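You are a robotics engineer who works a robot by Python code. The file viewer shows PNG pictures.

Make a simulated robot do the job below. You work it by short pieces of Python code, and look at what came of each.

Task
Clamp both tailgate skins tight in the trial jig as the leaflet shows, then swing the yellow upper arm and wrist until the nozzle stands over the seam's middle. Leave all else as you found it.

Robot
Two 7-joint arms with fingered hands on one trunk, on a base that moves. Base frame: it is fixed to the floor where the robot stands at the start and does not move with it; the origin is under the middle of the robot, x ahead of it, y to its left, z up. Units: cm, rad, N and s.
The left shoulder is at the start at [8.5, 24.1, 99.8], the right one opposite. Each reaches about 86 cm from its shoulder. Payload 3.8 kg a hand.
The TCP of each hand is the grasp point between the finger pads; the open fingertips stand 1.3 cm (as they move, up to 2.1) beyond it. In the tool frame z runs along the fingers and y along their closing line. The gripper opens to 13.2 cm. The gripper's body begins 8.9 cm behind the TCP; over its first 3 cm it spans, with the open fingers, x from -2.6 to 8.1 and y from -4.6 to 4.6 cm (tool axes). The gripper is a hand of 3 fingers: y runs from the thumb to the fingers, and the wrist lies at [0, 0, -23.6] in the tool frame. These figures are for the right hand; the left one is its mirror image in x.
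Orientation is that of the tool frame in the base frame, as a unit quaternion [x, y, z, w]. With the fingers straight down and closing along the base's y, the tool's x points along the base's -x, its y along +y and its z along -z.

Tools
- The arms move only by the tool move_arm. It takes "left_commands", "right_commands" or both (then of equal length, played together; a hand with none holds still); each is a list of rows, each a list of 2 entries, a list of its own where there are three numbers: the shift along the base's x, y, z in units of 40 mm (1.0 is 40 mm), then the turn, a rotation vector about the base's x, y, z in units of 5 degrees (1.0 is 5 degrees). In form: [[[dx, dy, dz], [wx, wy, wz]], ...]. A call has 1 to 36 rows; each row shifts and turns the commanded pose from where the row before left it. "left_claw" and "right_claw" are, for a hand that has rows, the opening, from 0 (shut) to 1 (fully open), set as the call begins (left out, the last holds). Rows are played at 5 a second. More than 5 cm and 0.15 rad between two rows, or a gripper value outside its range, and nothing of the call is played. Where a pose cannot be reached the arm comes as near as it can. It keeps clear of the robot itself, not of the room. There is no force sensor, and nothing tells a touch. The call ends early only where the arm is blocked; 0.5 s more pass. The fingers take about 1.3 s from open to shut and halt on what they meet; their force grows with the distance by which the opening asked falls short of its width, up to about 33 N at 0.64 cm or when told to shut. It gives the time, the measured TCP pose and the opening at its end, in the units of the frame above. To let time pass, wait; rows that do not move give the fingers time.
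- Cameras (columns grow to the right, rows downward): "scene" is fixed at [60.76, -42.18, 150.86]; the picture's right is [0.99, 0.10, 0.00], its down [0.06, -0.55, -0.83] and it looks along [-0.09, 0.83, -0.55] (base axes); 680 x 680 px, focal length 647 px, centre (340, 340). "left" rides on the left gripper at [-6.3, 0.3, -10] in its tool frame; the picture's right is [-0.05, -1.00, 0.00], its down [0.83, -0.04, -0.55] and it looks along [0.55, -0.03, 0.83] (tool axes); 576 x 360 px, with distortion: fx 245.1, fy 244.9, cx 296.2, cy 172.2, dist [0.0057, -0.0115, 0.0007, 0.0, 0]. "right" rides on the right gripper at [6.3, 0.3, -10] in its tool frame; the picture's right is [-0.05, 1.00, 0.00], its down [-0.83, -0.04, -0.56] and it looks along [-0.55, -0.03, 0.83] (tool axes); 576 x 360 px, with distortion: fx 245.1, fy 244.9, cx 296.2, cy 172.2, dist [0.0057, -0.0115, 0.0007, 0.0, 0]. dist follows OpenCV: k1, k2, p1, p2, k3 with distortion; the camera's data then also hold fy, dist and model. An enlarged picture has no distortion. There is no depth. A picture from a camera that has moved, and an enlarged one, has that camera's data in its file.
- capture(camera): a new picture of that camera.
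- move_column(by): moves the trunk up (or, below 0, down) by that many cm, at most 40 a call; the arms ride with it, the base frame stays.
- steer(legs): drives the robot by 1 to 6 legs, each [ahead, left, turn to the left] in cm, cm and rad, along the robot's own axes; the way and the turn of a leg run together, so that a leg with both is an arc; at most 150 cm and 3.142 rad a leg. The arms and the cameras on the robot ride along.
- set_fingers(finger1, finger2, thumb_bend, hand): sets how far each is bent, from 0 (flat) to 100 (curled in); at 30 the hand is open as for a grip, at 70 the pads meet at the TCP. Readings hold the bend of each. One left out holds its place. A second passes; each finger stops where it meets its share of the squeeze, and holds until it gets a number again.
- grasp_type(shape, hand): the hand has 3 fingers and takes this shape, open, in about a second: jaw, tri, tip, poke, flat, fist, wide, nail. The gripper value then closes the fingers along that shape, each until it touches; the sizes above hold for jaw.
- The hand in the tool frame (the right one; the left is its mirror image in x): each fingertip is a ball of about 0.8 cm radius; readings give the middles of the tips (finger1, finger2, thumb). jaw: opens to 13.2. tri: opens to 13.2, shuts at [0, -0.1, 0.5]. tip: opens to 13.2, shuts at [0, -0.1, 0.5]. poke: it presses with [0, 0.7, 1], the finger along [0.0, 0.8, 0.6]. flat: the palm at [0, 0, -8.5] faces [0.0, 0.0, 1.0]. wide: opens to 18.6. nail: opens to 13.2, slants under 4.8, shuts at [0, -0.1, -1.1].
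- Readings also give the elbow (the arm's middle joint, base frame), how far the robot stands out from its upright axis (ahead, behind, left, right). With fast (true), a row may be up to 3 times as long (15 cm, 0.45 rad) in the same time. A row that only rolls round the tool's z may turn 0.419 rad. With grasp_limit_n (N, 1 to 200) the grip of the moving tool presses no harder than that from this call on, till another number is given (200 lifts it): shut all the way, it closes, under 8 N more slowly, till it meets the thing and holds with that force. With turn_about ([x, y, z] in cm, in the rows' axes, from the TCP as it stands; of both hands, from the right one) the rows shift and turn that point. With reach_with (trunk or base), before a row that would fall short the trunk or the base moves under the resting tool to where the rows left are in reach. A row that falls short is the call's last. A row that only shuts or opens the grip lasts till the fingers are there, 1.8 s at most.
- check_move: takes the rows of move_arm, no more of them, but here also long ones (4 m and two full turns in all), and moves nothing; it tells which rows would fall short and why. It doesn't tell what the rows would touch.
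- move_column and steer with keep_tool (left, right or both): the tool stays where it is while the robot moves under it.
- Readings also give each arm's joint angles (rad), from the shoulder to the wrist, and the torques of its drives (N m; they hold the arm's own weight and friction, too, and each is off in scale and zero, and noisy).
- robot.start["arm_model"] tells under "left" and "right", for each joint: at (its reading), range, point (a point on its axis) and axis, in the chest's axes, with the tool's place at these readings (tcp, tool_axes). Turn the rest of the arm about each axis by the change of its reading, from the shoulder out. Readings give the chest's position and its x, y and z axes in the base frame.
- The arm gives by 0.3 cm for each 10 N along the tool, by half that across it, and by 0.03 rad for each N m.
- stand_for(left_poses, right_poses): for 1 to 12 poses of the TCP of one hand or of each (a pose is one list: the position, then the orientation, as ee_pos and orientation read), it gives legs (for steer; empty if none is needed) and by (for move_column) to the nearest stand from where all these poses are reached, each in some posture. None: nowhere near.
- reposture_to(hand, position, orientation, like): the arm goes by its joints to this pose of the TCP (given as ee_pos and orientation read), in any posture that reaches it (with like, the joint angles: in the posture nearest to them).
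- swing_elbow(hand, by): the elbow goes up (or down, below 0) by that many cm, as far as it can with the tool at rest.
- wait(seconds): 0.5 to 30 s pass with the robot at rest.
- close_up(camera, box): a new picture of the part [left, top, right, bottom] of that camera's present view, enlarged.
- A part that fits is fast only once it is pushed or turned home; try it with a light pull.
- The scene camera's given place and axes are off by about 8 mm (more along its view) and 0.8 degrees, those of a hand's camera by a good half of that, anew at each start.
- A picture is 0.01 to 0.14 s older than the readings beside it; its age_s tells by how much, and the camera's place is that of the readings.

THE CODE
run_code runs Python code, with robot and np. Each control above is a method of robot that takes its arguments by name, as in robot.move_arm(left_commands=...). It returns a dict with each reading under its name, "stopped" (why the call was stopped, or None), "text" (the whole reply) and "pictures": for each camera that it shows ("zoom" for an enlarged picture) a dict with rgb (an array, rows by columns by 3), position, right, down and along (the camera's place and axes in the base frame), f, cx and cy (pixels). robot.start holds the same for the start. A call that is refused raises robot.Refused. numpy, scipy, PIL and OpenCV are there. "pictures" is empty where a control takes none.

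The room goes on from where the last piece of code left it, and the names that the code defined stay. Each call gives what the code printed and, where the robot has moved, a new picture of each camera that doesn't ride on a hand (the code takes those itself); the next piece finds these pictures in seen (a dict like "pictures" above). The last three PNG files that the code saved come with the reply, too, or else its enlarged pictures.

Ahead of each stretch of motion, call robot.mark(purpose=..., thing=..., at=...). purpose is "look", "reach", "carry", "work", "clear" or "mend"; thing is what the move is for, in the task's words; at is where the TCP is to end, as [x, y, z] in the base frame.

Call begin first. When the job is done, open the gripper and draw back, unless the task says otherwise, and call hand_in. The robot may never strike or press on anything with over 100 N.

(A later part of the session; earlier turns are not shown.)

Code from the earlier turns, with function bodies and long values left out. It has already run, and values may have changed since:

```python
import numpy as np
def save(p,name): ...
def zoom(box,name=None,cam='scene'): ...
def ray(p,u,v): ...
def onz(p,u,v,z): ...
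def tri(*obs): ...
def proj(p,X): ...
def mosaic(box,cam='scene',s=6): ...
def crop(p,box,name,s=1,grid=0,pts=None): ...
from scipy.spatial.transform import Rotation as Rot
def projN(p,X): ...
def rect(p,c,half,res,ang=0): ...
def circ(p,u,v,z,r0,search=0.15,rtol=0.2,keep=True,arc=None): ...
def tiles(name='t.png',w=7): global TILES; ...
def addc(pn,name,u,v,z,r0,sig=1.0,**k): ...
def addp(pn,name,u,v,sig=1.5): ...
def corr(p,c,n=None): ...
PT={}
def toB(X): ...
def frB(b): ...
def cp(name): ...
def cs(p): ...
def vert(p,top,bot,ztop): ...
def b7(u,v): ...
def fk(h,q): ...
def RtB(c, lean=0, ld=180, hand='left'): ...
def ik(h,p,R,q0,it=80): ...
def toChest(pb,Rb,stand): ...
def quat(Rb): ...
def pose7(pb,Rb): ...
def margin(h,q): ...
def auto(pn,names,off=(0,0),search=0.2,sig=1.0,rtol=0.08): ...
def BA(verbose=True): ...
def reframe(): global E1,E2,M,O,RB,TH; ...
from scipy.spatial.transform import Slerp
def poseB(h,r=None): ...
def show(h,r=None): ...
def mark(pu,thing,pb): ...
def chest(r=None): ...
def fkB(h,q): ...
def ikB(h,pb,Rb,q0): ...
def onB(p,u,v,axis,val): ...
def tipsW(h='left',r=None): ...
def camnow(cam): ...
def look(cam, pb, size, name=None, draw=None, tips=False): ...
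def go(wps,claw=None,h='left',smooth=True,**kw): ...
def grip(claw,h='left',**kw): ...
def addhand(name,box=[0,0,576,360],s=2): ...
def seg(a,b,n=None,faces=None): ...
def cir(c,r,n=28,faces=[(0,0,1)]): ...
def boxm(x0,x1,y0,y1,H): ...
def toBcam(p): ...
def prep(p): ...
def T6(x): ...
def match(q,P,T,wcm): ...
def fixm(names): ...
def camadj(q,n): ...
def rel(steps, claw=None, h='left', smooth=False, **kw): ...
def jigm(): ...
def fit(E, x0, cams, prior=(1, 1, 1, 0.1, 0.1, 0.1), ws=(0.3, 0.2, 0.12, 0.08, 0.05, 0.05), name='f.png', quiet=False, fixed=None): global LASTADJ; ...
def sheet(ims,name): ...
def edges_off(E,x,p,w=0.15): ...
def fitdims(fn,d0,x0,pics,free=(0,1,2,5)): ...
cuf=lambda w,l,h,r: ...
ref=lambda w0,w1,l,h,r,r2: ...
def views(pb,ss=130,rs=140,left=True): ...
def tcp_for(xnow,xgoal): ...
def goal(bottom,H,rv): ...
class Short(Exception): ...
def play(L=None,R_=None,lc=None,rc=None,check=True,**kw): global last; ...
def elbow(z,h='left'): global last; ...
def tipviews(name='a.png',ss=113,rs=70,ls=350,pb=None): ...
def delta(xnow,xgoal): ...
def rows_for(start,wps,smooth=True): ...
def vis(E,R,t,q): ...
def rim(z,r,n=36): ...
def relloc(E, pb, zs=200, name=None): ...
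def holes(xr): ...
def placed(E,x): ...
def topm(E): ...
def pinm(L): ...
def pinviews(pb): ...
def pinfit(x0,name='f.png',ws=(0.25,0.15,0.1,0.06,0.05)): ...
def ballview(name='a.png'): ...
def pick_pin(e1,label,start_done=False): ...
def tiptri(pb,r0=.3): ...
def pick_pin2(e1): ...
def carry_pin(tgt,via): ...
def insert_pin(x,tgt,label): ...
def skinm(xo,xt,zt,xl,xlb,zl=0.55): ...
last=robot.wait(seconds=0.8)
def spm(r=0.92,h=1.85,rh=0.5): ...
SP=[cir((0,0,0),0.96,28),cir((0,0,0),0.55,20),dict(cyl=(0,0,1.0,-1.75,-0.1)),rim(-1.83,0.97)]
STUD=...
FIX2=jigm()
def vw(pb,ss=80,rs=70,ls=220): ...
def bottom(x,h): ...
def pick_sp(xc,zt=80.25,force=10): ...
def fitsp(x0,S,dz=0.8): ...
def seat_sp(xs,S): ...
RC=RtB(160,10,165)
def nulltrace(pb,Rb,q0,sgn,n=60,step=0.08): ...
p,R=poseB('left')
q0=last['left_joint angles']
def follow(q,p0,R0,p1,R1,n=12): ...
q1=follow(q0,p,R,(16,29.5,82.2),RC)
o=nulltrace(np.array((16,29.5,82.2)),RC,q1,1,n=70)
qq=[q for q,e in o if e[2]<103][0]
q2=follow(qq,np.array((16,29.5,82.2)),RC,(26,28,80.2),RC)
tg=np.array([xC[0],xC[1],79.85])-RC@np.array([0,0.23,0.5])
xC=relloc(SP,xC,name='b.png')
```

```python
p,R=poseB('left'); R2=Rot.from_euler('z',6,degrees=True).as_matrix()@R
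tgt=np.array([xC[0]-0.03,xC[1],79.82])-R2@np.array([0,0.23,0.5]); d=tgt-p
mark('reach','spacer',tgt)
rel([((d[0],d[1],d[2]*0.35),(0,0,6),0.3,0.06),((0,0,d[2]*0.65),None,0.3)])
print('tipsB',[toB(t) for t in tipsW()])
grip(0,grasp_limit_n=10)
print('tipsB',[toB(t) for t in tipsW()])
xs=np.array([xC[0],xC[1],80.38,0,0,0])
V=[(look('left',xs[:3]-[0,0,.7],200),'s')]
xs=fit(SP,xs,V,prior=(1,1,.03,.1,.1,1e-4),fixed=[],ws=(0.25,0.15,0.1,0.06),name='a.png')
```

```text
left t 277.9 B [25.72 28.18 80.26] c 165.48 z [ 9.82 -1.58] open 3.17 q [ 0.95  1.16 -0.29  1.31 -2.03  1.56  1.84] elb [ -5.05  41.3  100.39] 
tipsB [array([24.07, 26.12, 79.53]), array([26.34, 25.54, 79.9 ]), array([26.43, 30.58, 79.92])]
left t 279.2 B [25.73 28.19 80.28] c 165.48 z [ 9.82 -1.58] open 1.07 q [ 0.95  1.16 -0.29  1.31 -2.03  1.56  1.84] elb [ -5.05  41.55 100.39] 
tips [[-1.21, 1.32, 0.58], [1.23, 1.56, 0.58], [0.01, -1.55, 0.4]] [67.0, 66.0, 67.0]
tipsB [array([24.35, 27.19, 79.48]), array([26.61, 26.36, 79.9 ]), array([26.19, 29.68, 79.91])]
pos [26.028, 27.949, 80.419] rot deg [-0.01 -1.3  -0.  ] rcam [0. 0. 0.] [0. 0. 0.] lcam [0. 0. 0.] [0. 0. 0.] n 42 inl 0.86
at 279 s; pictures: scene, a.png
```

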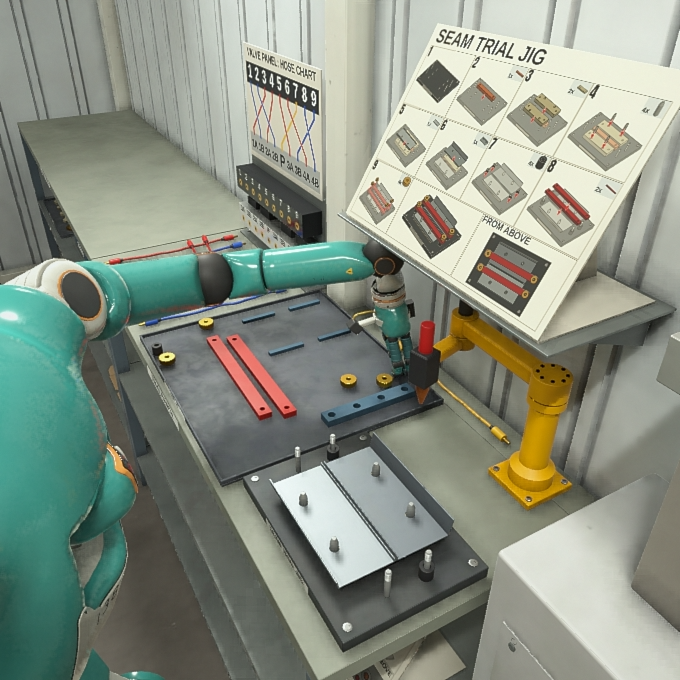

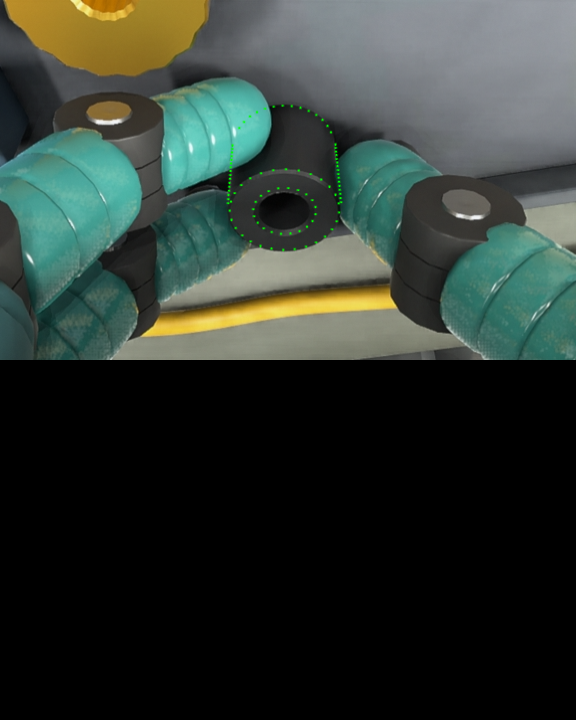

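```python
S=STUD['Rf']; xs_=xs.copy(); xs_[3:]=0
XG=np.array([S[0],S[1],87.0,0,0,np.radians(-75.5)])
pg,Rg=tcp_for(xs_,XG); p,R=poseB('left')
Rm=lambda a:Rot.from_euler('z',a,degrees=True).as_matrix()@R
mark('carry','spacer',pg)
go([(p+[-0.15,0.05,1],None,0.5),((23,29,82.4),None,1.4),((13,29.5,83.2),None,2.6),((6.5,21,87.5),Rm(-25),3.0),((2,6,87.7),Rm(-60),3.2),(pg+[0.6,3,0.7],Rg,3.2),(pg+[0,0.3,0.3],Rg,1.3),(pg,Rg,0.4)])
XG[5]=0
V=vw((S[0],S[1],85.3),ss=90,rs=90)
xs=fit(SP,XG,V,prior=(1,1,1,.1,.1,1e-4),fixed=FIX2,ws=(0.35,0.25,0.15,0.1,0.06)); print(bottom(xs,1.85), last['left_fingertips'])
```

```text
left t 285.9 B [ -2.72 -11.92  86.86] c 90.51 z [ 0.92 -9.73] open 1.04 q [ 1.5   0.66 -0.88  1.9  -1.87  1.73  1.81] elb [  0.71  20.37 101.38] 
pos [-3.065, -12.317, 87.015] rot deg [ 1.54 -0.41  0.  ] rcam [ 0.01 -0.01  0.04] [ 0.06 -0.04  0.02] lcam [-0.11 -0.03 -0.02] [-0.02  0.01 -0.01] n 359 inl 0.86
[ -3.05 -12.27  85.17] [[-1.19, 1.15, 0.59], [1.24, 1.35, 0.51], [-0.04, -1.4, 0.45]]
at 286 s; pictures: scene, f.png
```

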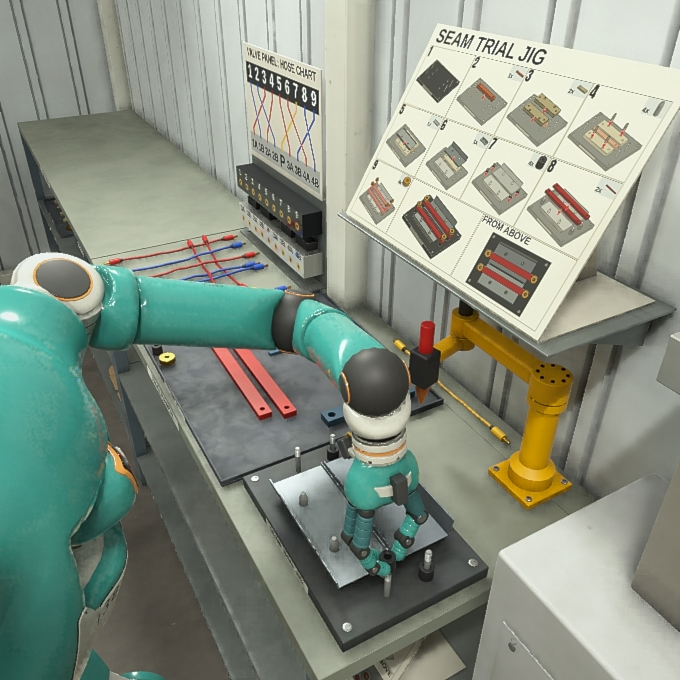

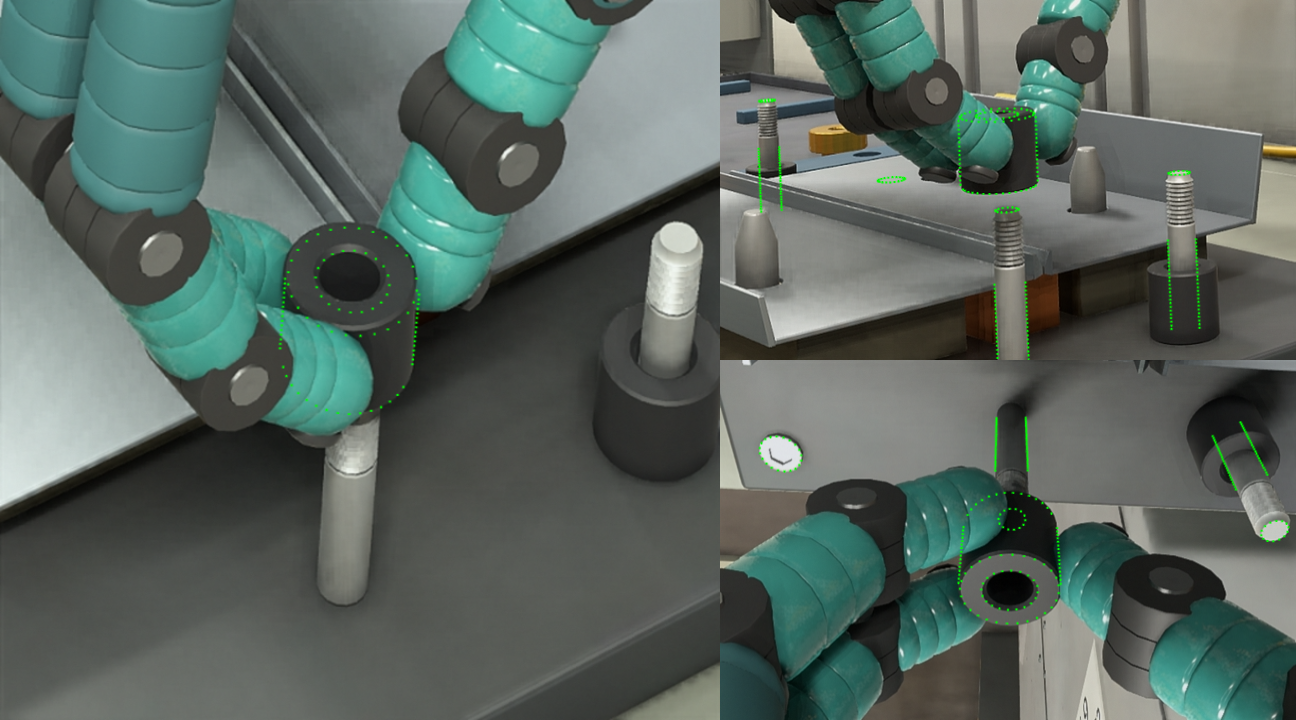

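```python
def seat_sp(xs,S,zb=80.35):
    mark('carry','spacer',(S[0]+.2,S[1],zb+1.8))
    for it in range(2):
        b=bottom(xs,1.85); e=S[:2]-b[:2]
        if np.linalg.norm(e)<0.12 and b[2]<85.0: break
        XG=np.array([S[0],S[1],86.62,0,0,0]); d,w=delta(xs,XG); w[2]=0
        if np.linalg.norm(w)<1.8: w=None; d=np.r_[e,86.62-xs[2]]; XG=xs+np.r_[d,0,0,0]
        rel([(d,w,0.25,0.035)]); xs=fitsp(XG,S); print('bottom',bottom(xs,1.85))
    b=bottom(xs,1.85); e=S[:2]-b[:2]; assert np.linalg.norm(e)<0.17
    d=np.r_[e*0.8,83.6-b[2]]; rel([(d,None,0.28)]); xs=fitsp(xs+np.r_[d,0,0,0],S); b=bottom(xs,1.85); print('bottom',b)
    assert b[2]<83.9 and np.linalg.norm(b[:2]-S[:2])<0.16
    rel([((0,0,zb-b[2]),None,0.65)]); xs=fitsp(np.array([S[0],S[1],zb+1.85,0,0,0]),S); return xs
xs=seat_sp(xs,S,81.4); print('tipsB',[toB(t) for t in tipsW()])
```

```text
left t 286.8 B [ -2.78 -12.31  86.39] c 90.51 z [ 0.82 -9.78] open 1.04 q [ 1.5   0.65 -0.89  1.89 -1.88  1.72  1.81] elb [  1.13  20.11 100.78] 
pos [-3.083, -12.513, 86.568] rot deg [ 0.79 -1.06  0.  ] rcam [ 0.03 -0.01  0.09] [ 0.04 -0.    0.01] lcam [ 0.05 -0.02  0.1 ] [-0.07 -0.03  0.  ] n 348 inl 0.88
bottom [ -3.05 -12.49  84.72]
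left t 287.8 B [ -2.73 -12.15  85.5 ] c 90.51 z [ 0.92 -9.73] open 1.04 q [ 1.48  0.65 -0.9   1.89 -1.9   1.71  1.8 ] elb [  0.57  20.25 100.52] 
pos [-2.944, -12.457, 85.544] rot deg [ 1.13 -1.07  0.  ] rcam [ 0.02 -0.01  0.1 ] [ 0.06 -0.04  0.02] lcam [ 0.    0.03 -0.03] [-0.03  0.04  0.04] n 342 inl 0.86
bottom [ -2.91 -12.42  83.7 ]
left t 289.0 B [ -2.85 -12.09  82.99] c 90.35 z [ 0.91 -9.73] open 1.03 q [ 1.44  0.65 -0.93  1.88 -1.95  1.67  1.79] elb [ 0.57 20.68 99.39] 
pos [-3.053, -12.455, 83.214] rot deg [ 0.89 -1.95 -0.  ] rcam [ 0.02 -0.    0.03] [ 0.04 -0.07  0.02] lcam [-0.1  -0.01  0.  ] [-0.01  0.05 -0.01] n 271 inl 0.84
tipsB [array([ -4.  , -11.03,  82.19]), array([ -4.19, -13.41,  82.68]), array([ -1.44, -12.11,  82.56])]
at 289 s; pictures: scene, f.png
```

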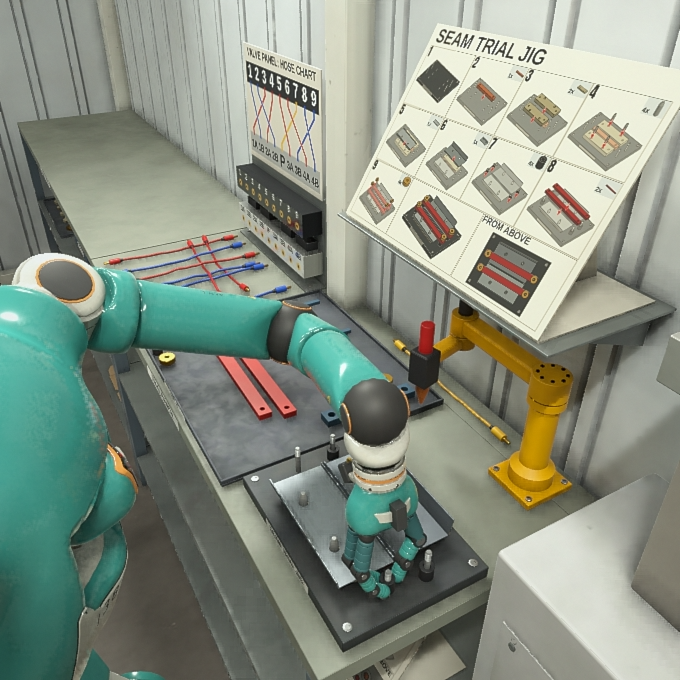

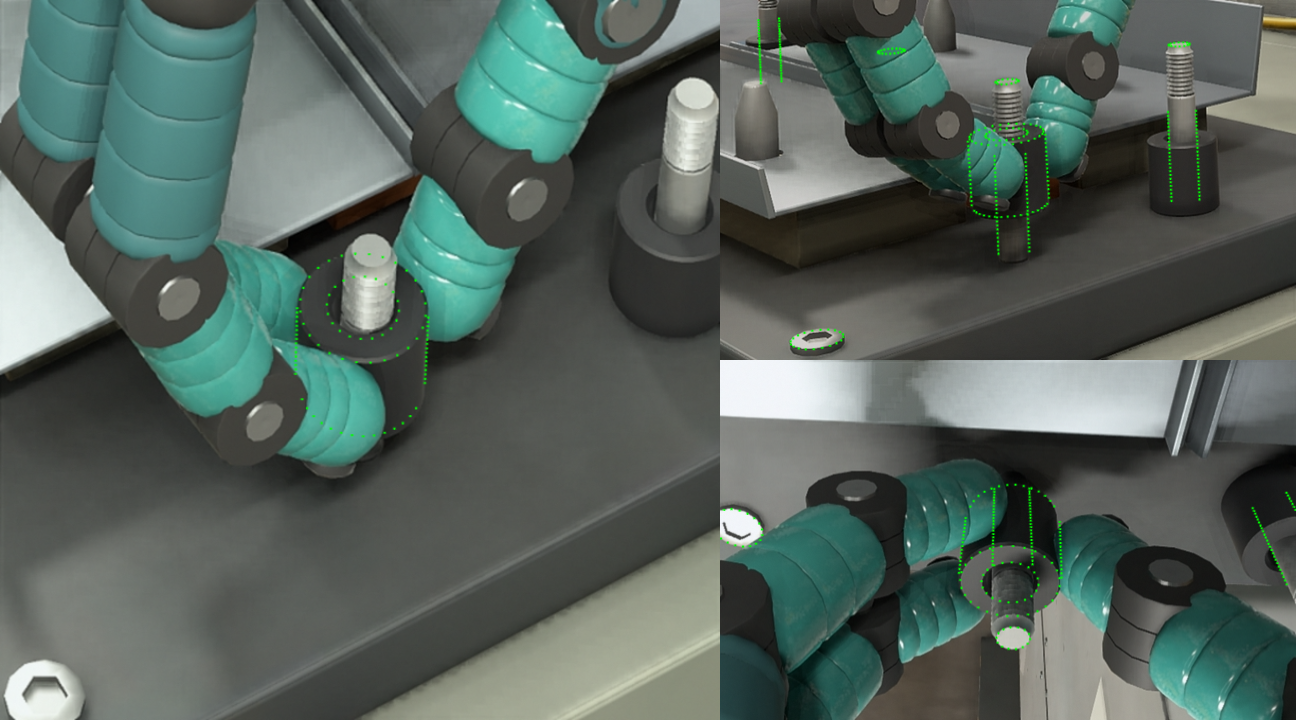

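```python
mark('clear','spacer',(-2.8,-12,86.5))
grip(3.1/13.2)
RA=RtB(197,2,107); xA=toB(PT['spA']); tg=np.array([xA[0],xA[1],79.85])-RA@np.array([0,0.23,0.5]); print(tg)
mark('reach','spacer',tg+[0,0,1.3])
go([((-2.8,-12,86.2),None,1.6),((-2,-8,87.6),RtB(98,8,100),2.6),((2,14,87.5),RtB(135,3,107),3.8),((1.5,33,86),RtB(165,2,107),3.8),((-8,52,83.5),RA,3.4),(tg+[0.3,-0.3,1.8],RA,2.0),(tg+[0,0,1.3],RA,0.5)])
xA=relloc(SP,xA,name='b.png'); print(xA)
tipviews('a.png',ss=70,rs=60,ls=250,pb=xA)
```

```text
left t 290.2 B [ -2.85 -12.09  83.03] c 90.51 z [ 0.92 -9.73] open 2.98 q [ 1.45  0.65 -0.93  1.88 -1.94  1.67  1.79] elb [ 0.57 20.68 99.39] 
tips [[-1.14, 2.31, 0.5], [1.17, 2.42, 0.64], [0.03, -2.51, 0.5]] [61.0, 60.0, 61.0]
[-12.31  57.18  80.34]
left t 296.5 B [-12.1   57.05  81.62] c -163.10 z [ 1.   -1.78] open 3.03 q [ 0.97  2.45 -1.86  1.99 -0.69  0.51  1.36] elb [-26.53  48.74 130.26] 
[-12.31  56.93  80.38]
tipsB [array([-12.51,  54.49,  81.19]), array([-10.27,  55.06,  81.07]), array([-12.79,  59.44,  81.03])]
at 297 s; pictures: scene, b.png, tt.png, a.png
```

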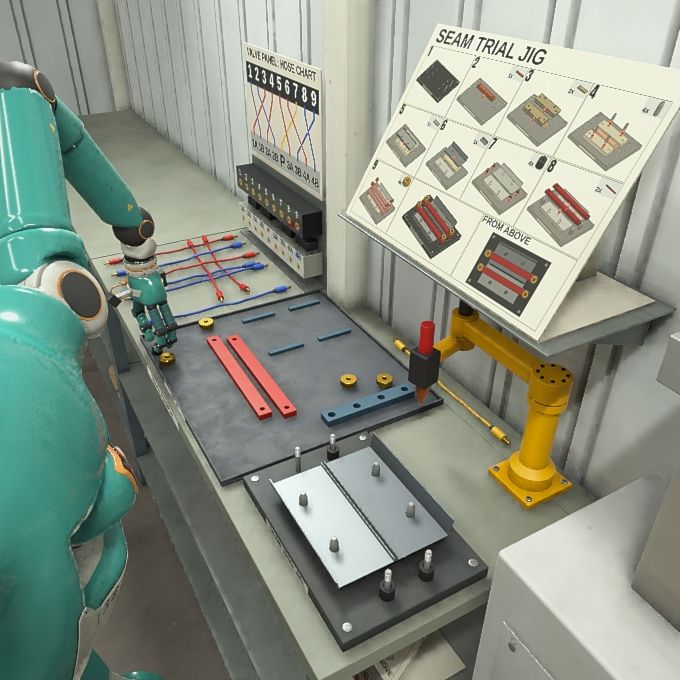

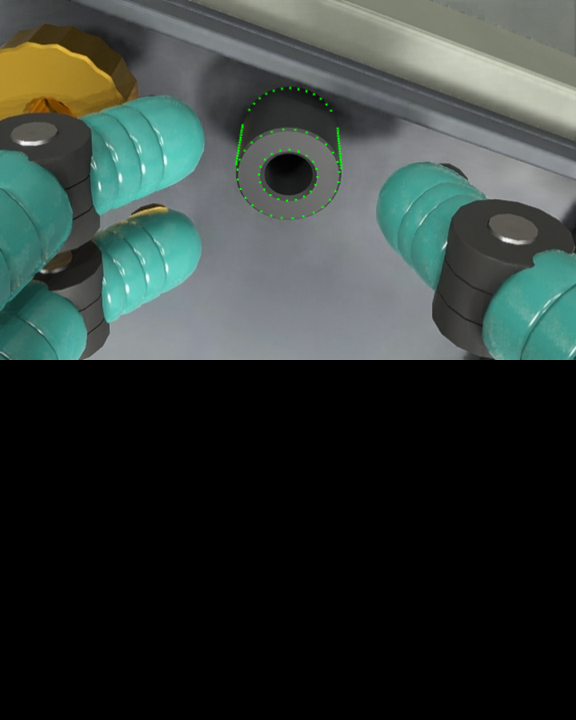

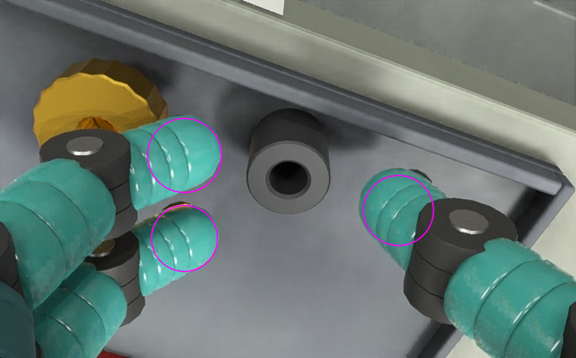

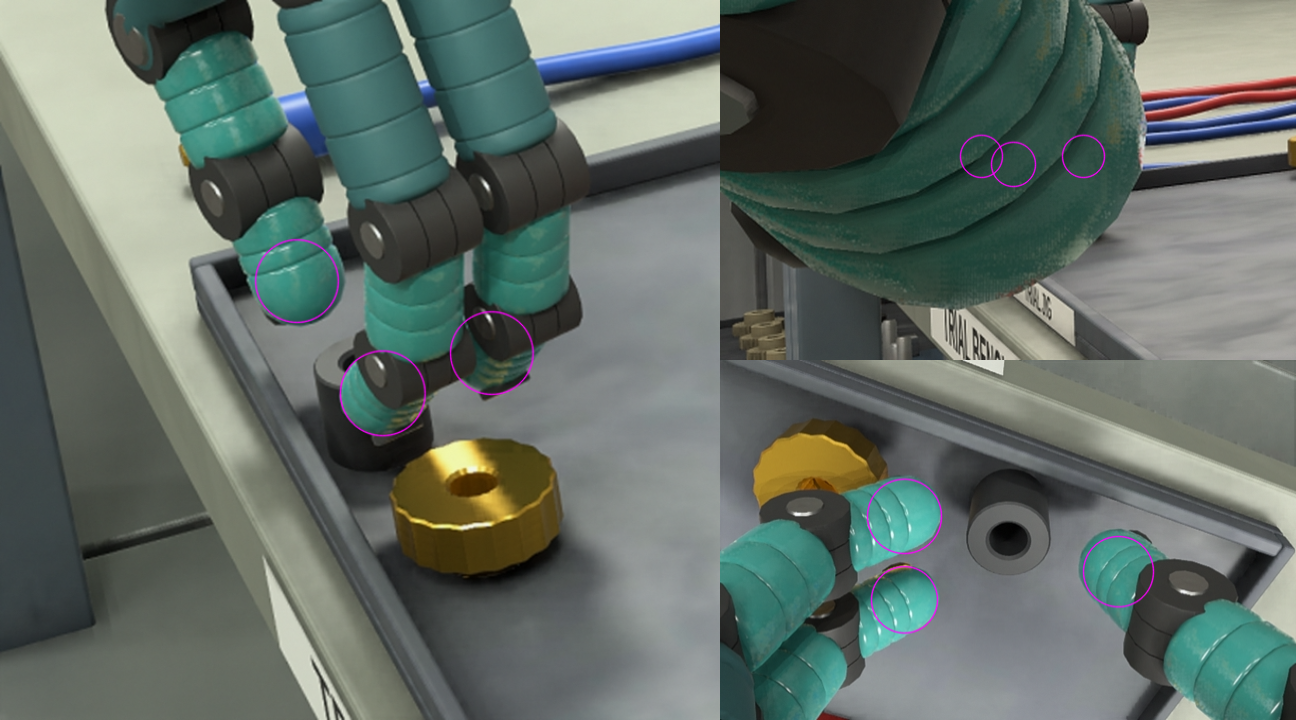

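```python
p,R=poseB('left'); tgt=np.array([xA[0],xA[1],79.88])-R@np.array([0,0.23,0.5]); d=tgt-p
mark('reach','spacer',tgt)
rel([((d[0],d[1],d[2]*0.25),None,0.15),((0,0,d[2]*0.75),None,0.25)],claw=2.25/13.2)
print('tipsB',[toB(t) for t in tipsW()])
grip(0,grasp_limit_n=10)
print('tipsB',[toB(t) for t in tipsW()])
xs=np.array([xA[0],xA[1],80.38,0,0,0])
V=[(look('scene',xs[:3]-[0,0,.7],70),'s'),(look('left',xs[:3]-[0,0,.7],200),'l')]
xs=fit(SP,xs,V,prior=(1,1,.05,.05,.05,1e-4),fixed=[],ws=(0.25,0.15,0.1,0.06),name='a.png')
```

```text
left t 298.2 B [-12.23  57.15  80.36] c -163.25 z [ 0.9  -1.65] open 2.2 q [ 0.97  2.42 -1.89  1.98 -0.68  0.47  1.35] elb [-25.58  49.38 129.48] 
tipsB [array([-12.86,  55.01,  79.75]), array([-10.47,  55.66,  79.88]), array([-12.8 ,  58.87,  79.85])]
left t 299.1 B [-12.34  57.09  80.38] c -163.00 z [ 0.63 -1.95] open 1.3 q [ 0.97  2.42 -1.89  1.98 -0.68  0.47  1.35] elb [-25.52  49.43 129.45] 
tips [[-1.21, 1.3, 0.61], [1.2, 1.44, 0.54], [0.01, -1.71, 0.4]] [67.0, 66.0, 65.0]
tipsB [array([-13.11,  55.48,  79.82]), array([-10.76,  56.05,  79.89]), array([-12.82,  58.72,  79.92])]
pos [-12.344, 56.959, 80.333] rot deg [-0.94  2.2  -0.  ] rcam [0. 0. 0.] [-0. -0.  0.] lcam [-0.   -0.03 -0.02] [-0.02  0.01 -0.01] n 71 inl 0.83
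at 299 s; pictures: scene, a.png
```

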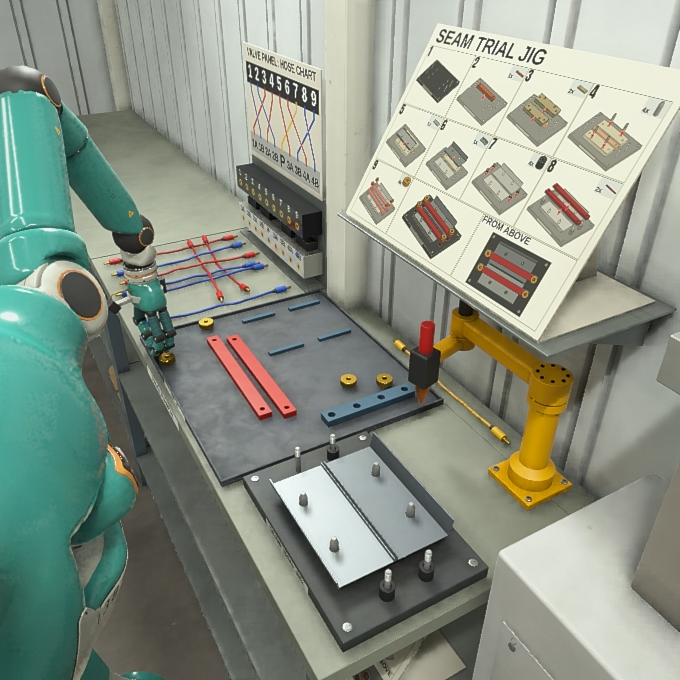

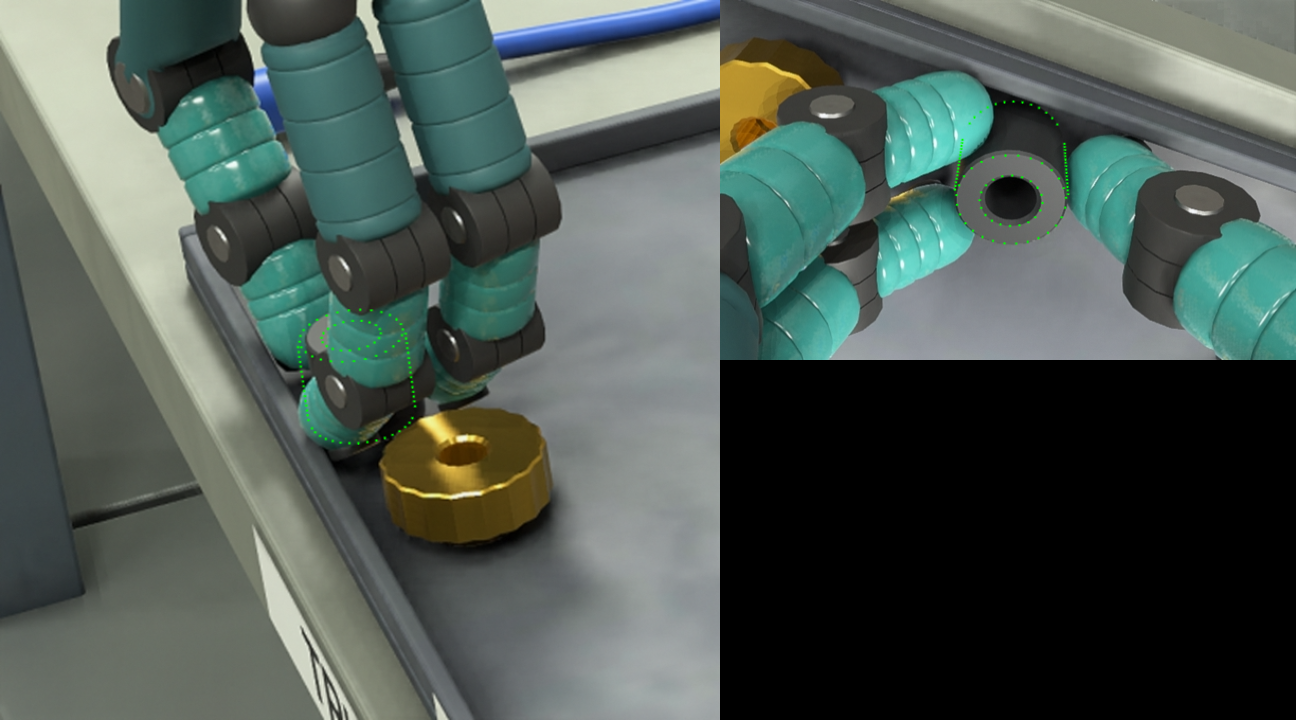

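```python
S=STUD['Lf']; xs_=xs.copy(); xs_[3:]=0
XG=np.array([S[0],S[1],87.0,0,0,np.radians(-107)])
pg,Rg=tcp_for(xs_,XG); p,R=poseB('left')
mark('carry','spacer',pg)
go([(p+[0.05,0,1],None,0.5),(p+[0.5,-0.3,2.6],None,1.0),((-7,51,84.3),Rm(-12),2.4),((1.5,35,86),Rm(-50),3.2),((1,20,87.5),Rm(-92),3.0),(pg+[0.3,0.5,0.4],Rg,2.0),(pg,Rg,0.4)])
XG[5]=0
V=vw((S[0],S[1],85.3),ss=90,rs=70)
xs=fit(SP,XG,V,prior=(1,1,1,.1,.1,1e-4),fixed=FIX2,ws=(0.35,0.25,0.15,0.1,0.06)); print(bottom(xs,1.85), last['left_fingertips'])
```

```text
left t 305.4 B [-3.04 12.73 86.94] c 89.62 z [-2.15 -0.35] open 1.07 q [ 1.17  1.36 -0.67  2.34 -1.57  1.68  1.61] elb [ -3.82  42.55 107.04] 
pos [-3.173, 12.374, 86.97] rot deg [1.68 0.25 0.  ] rcam [-0.    0.    0.04] [0.08 0.01 0.  ] lcam [-0.06  0.05 -0.06] [ 0.02  0.01 -0.05] n 308 inl 0.79
[-3.18 12.43 85.12] [[-1.24, 1.15, 0.52], [1.17, 1.47, 0.52], [-0.03, -1.51, 0.35]]
at 305 s; pictures: scene, f.png
```

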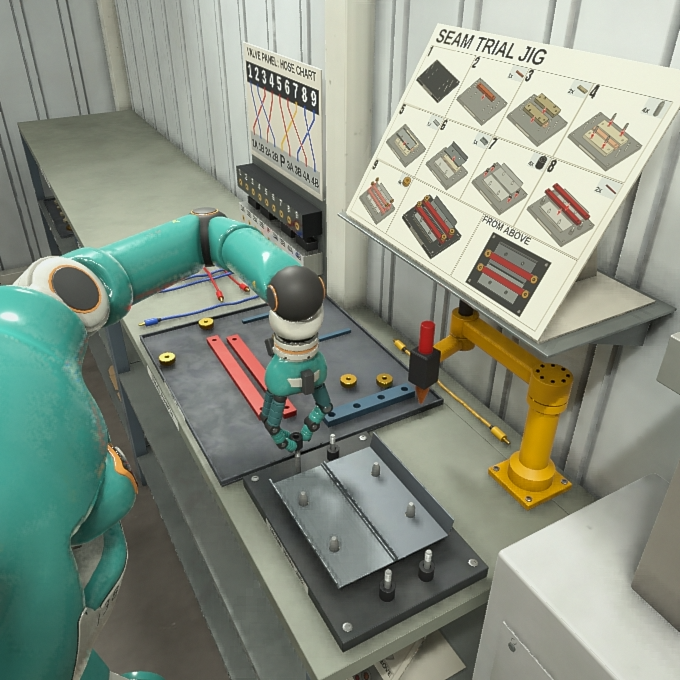

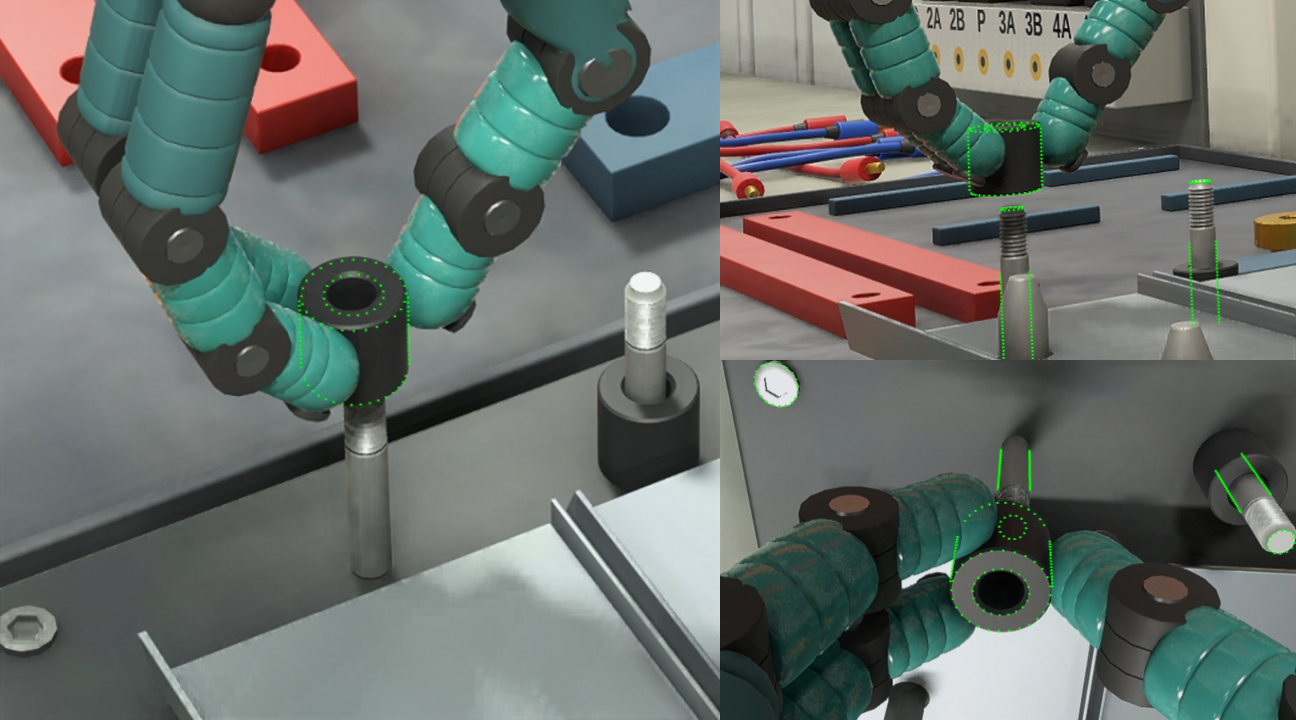

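```python
xs=seat_sp(xs,S,80.4); print('tipsB',[toB(t) for t in tipsW()])
mark('clear','spacer',poseB('left')[0])
grip(3.2/13.2)
look('scene',(0,41,79),170,'a.png')
look('right',(0,30,79),70,'b.png')
print({k:toB(v) for k,v in PT.items() if 'red' in k.lower()})
```

```text
left t 306.1 B [-2.89 12.77 86.61] c 89.62 z [-2.15 -0.35] open 1.07 q [ 1.17  1.36 -0.67  2.33 -1.58  1.67  1.6 ] elb [ -4.1   42.29 107.2 ] 
pos [-3.036, 12.42, 86.683] rot deg [0.9  0.33 0.  ] rcam [-0.    0.    0.04] [ 0.08 -0.01  0.01] lcam [-0.02 -0.03 -0.03] [-0.03  0.01 -0.  ] n 304 inl 0.82
bottom [-3.05 12.45 84.83]
left t 307.6 B [-2.79 12.67 85.38] c 89.62 z [-2.15 -0.35] open 1.07 q [ 1.14  1.35 -0.69  2.33 -1.62  1.66  1.59] elb [ -4.17  42.36 106.61] 
pos [-2.948, 12.397, 85.374] rot deg [ 1.65 -0.74  0.  ] rcam [0.01 0.02 0.03] [ 0.06 -0.03  0.02] lcam [ 0.01 -0.07  0.03] [-0.05 -0.01 -0.02] n 281 inl 0.81
bottom [-2.92 12.45 83.53]
left t 308.9 B [-2.77 12.58 82.15] c 89.72 z [-2.15 -0.35] open 1.13 q [ 1.09  1.32 -0.74  2.31 -1.72  1.61  1.58] elb [ -4.34  42.53 105.03] 
pos [-2.987, 12.395, 82.246] rot deg [ 2.03 -0.08  0.  ] rcam [-0.   -0.    0.02] [ 0.04 -0.06  0.02] lcam [-0.09  0.11 -0.07] [ 0.05  0.04 -0.03] n 225 inl 0.77
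tipsB [array([-3.93, 13.82, 81.67]), array([-4.26, 11.41, 81.69]), array([-1.27, 12.6 , 81.74])]
left t 310.3 B [-2.74 12.52 82.16] c 89.62 z [-1.99 -0.39] open 3.06 q [ 1.09  1.31 -0.74  2.31 -1.72  1.61  1.58] elb [ -4.42  42.48 104.82] 
tips [[-1.18, 2.53, 0.63], [1.16, 2.4, 0.53], [0.03, -2.52, 0.33]] [60.0, 60.0, 61.0]
{}
at 310 s; pictures: scene, f.png, a.png, b.png
```

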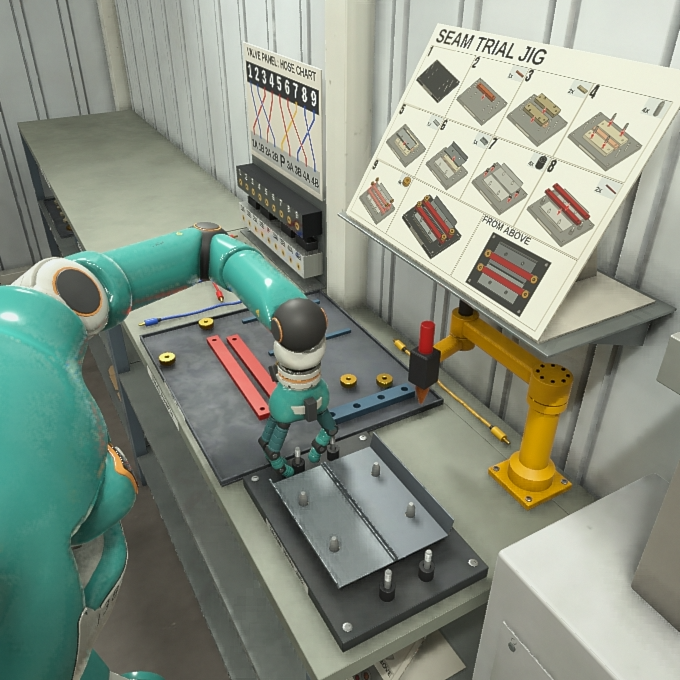

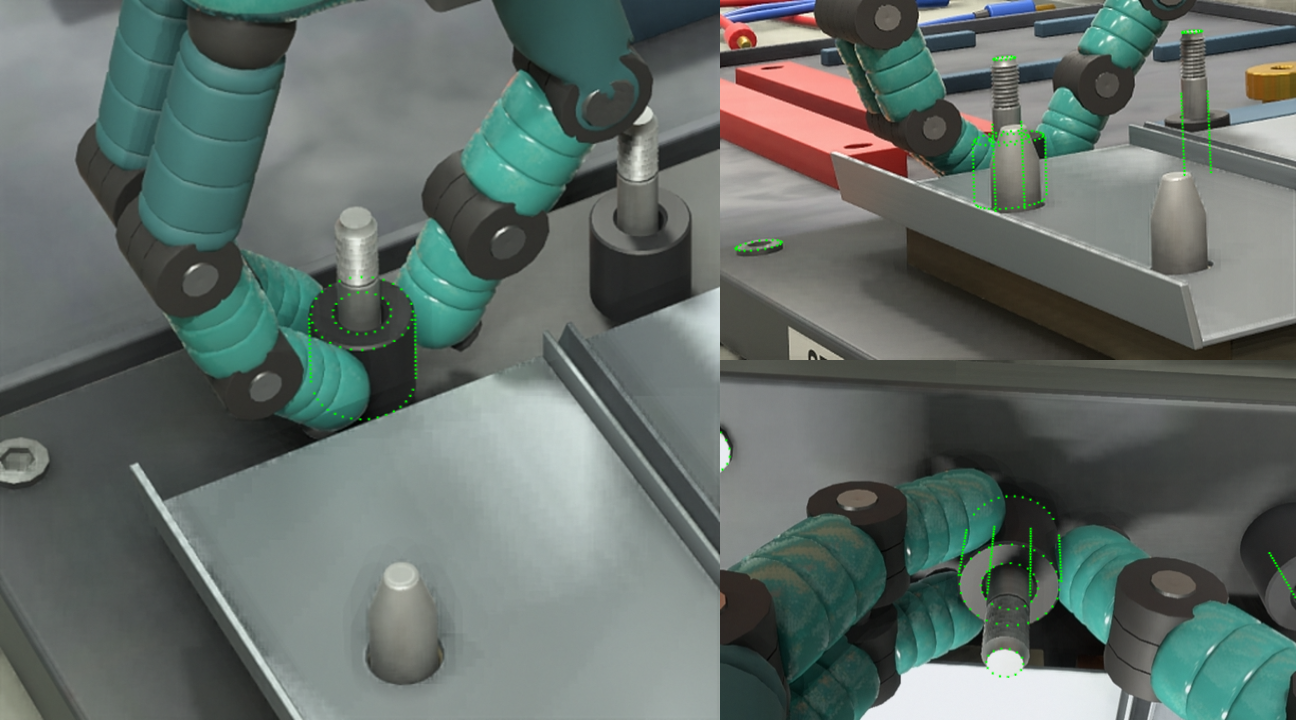

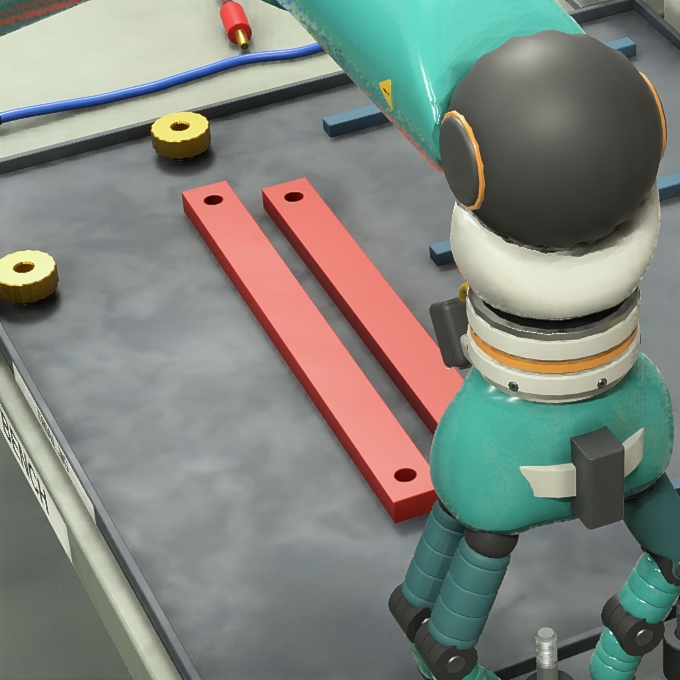

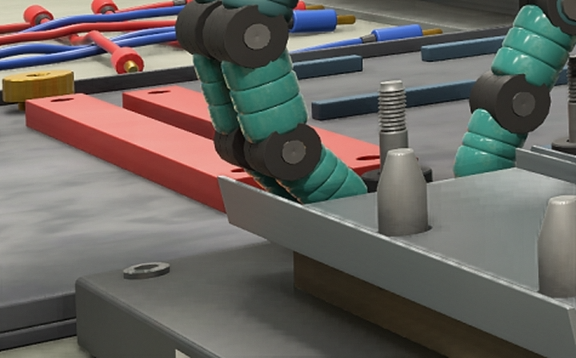

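```python
RED=boxm(-1.175,1.175,-14,14,1.12)+[cir((0,12.5,0),0.48,24),cir((0,-12.5,0),0.48,24)]
mark('reach','red bar',(2.8,40.2,81.6))
Rg=RtB(89.7,0.5,180)
go([((-2.74,12.9,83.3),None,0.8),((-2.4,17,84),None,2.2),((2,28,83.5),Rg,3.0),((2.8,39.5,82.3),Rg,2.6),((2.8,40.2,81.6),Rg,0.6)])
V=[(look('scene',(0.5,41,79.5),170),'s'),(look('right',(1,36,79.5),80),'r'),(camnow('left'),'l')]
xr2=fit(RED,[2.29,40.2,79.68,0,0,np.radians(-0.32)],V,prior=(1,1,.1,.003,.01,.1),fixed=[],name='a.png')
xr1=fit(RED,[-1.485,41.88,79.68,0,0,np.radians(-0.8)],V,prior=(1,1,.1,.003,.01,.1),fixed=[],name='b.png')
print('tipsB',[toB(t) for t in tipsW()])
```

```text
left t 314.2 B [ 2.82 40.42 81.72] c 90.12 z [0.76 0.27] open 3.05 q [ 0.67  2.18 -0.97  2.05 -1.23  0.76  0.55] elb [-17.4   48.91 125.9 ] 
pos [2.312, 40.249, 79.638] rot deg [ 0.03 -0.4  -0.36] rcam [0.02 0.   0.03] [ 0.04 -0.03  0.02] lcam [-0.15 -0.   -0.04] [ 0.    0.06 -0.03] n 782 inl 0.92
pos [-1.485, 41.87, 79.676] rot deg [-0.   -0.43 -0.82] rcam [0.03 0.06 0.05] [ 0.04 -0.02  0.02] lcam [-0.19  0.01  0.01] [0.   0.09 0.03] n 975 inl 0.95
tipsB [array([ 0.48, 41.61, 81.18]), array([ 0.43, 39.26, 81.15]), array([ 5.34, 40.39, 81.42])]
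at 314 s; pictures: scene, a.png, b.png
```

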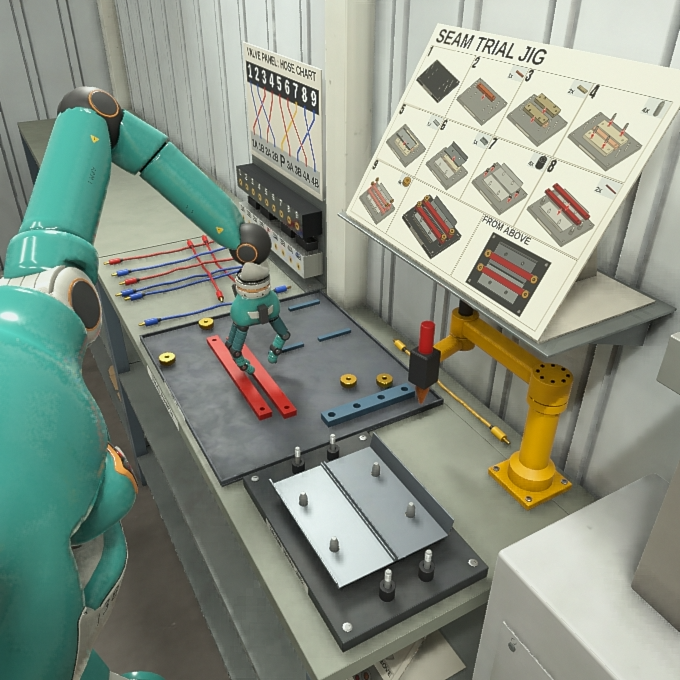

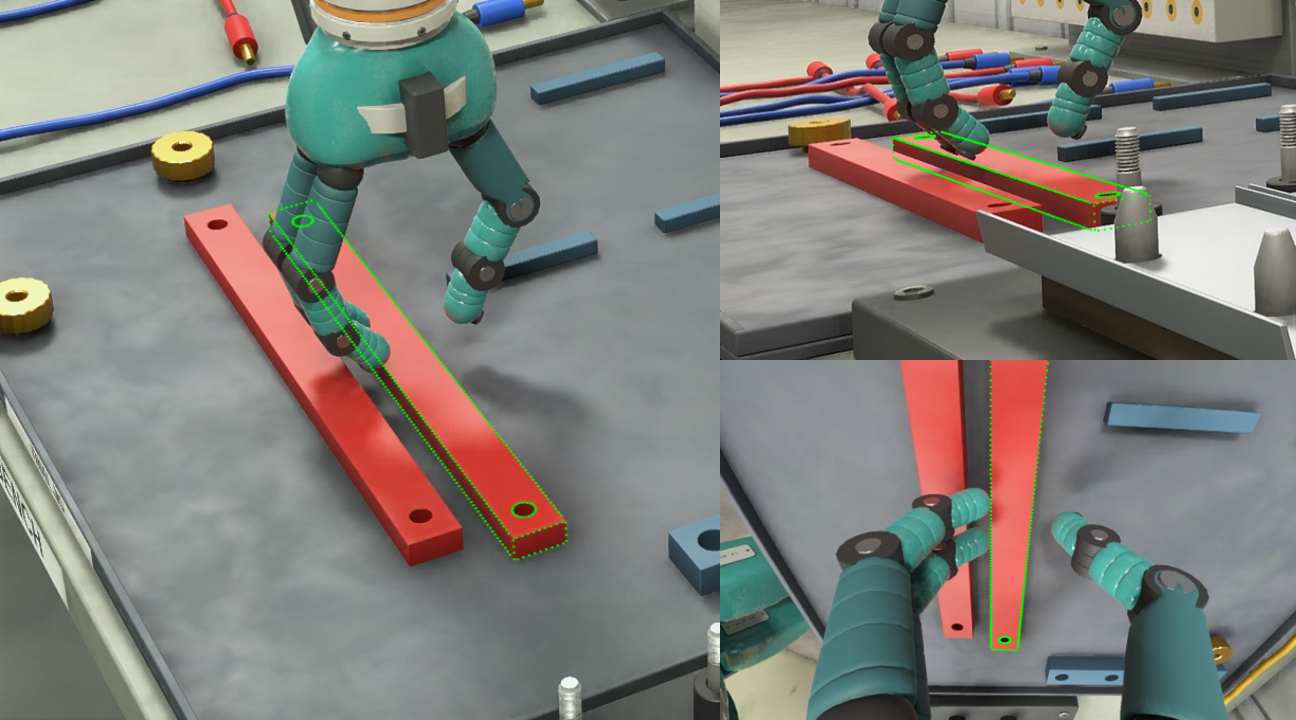

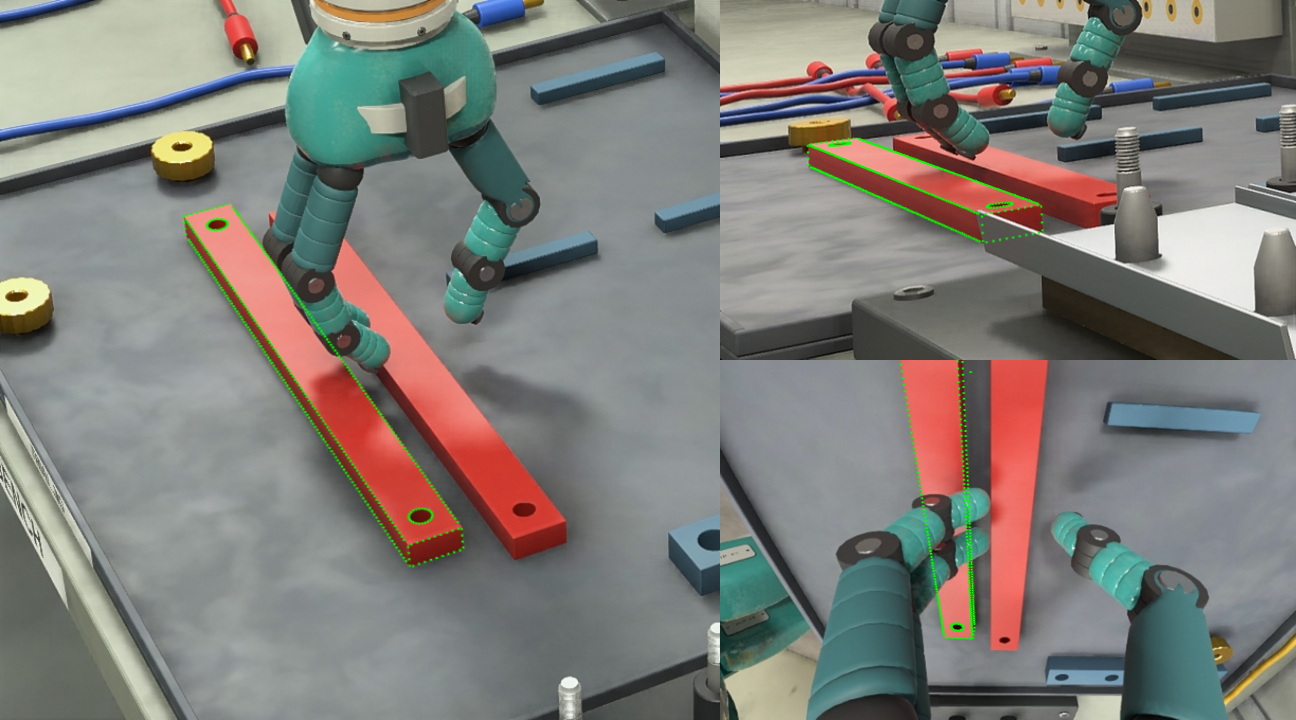

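```python
mark('reach','red bar',(4.4,40.2,79.95))
rel([((0.08,-0.2,-0.98),(0,2.0,0),0.35),((0.7,0,-0.35),None,0.27),((0.8,0,-0.45),None,0.3)])
print('tipsB',[toB(t) for t in tipsW()])
V=[(look('scene',(2,41,79.5),170),'s'),(look('right',(2,36,79.5),80),'r'),(camnow('left'),'l')]
xr=fit(RED,xr2+[1.5,0,0,0,0,0],V,prior=(1,1,.1,.003,.01,.1),fixed=[],name='a.png',ws=(0.45,0.3,0.2,0.12,0.08,0.05))
```

```text
left t 316.6 B [ 4.45 40.06 79.97] c 90.02 z [-1.49  0.12] open 3.24 q [ 0.65  2.07 -0.92  1.95 -1.26  0.86  0.55] elb [-16.02  49.87 123.19] 
tipsB [array([ 2.1 , 41.25, 79.52]), array([ 2.04, 38.9 , 79.5 ]), array([ 6.8 , 40.03, 79.51])]
pos [3.792, 40.195, 79.684] rot deg [ 0.04 -0.75 -0.96] rcam [0.02 0.02 0.  ] [ 0.03 -0.   -0.1 ] lcam [ 0.01 -0.06 -0.02] [-0.05 -0.    0.  ] n 748 inl 0.93
at 317 s; pictures: scene, a.png
```

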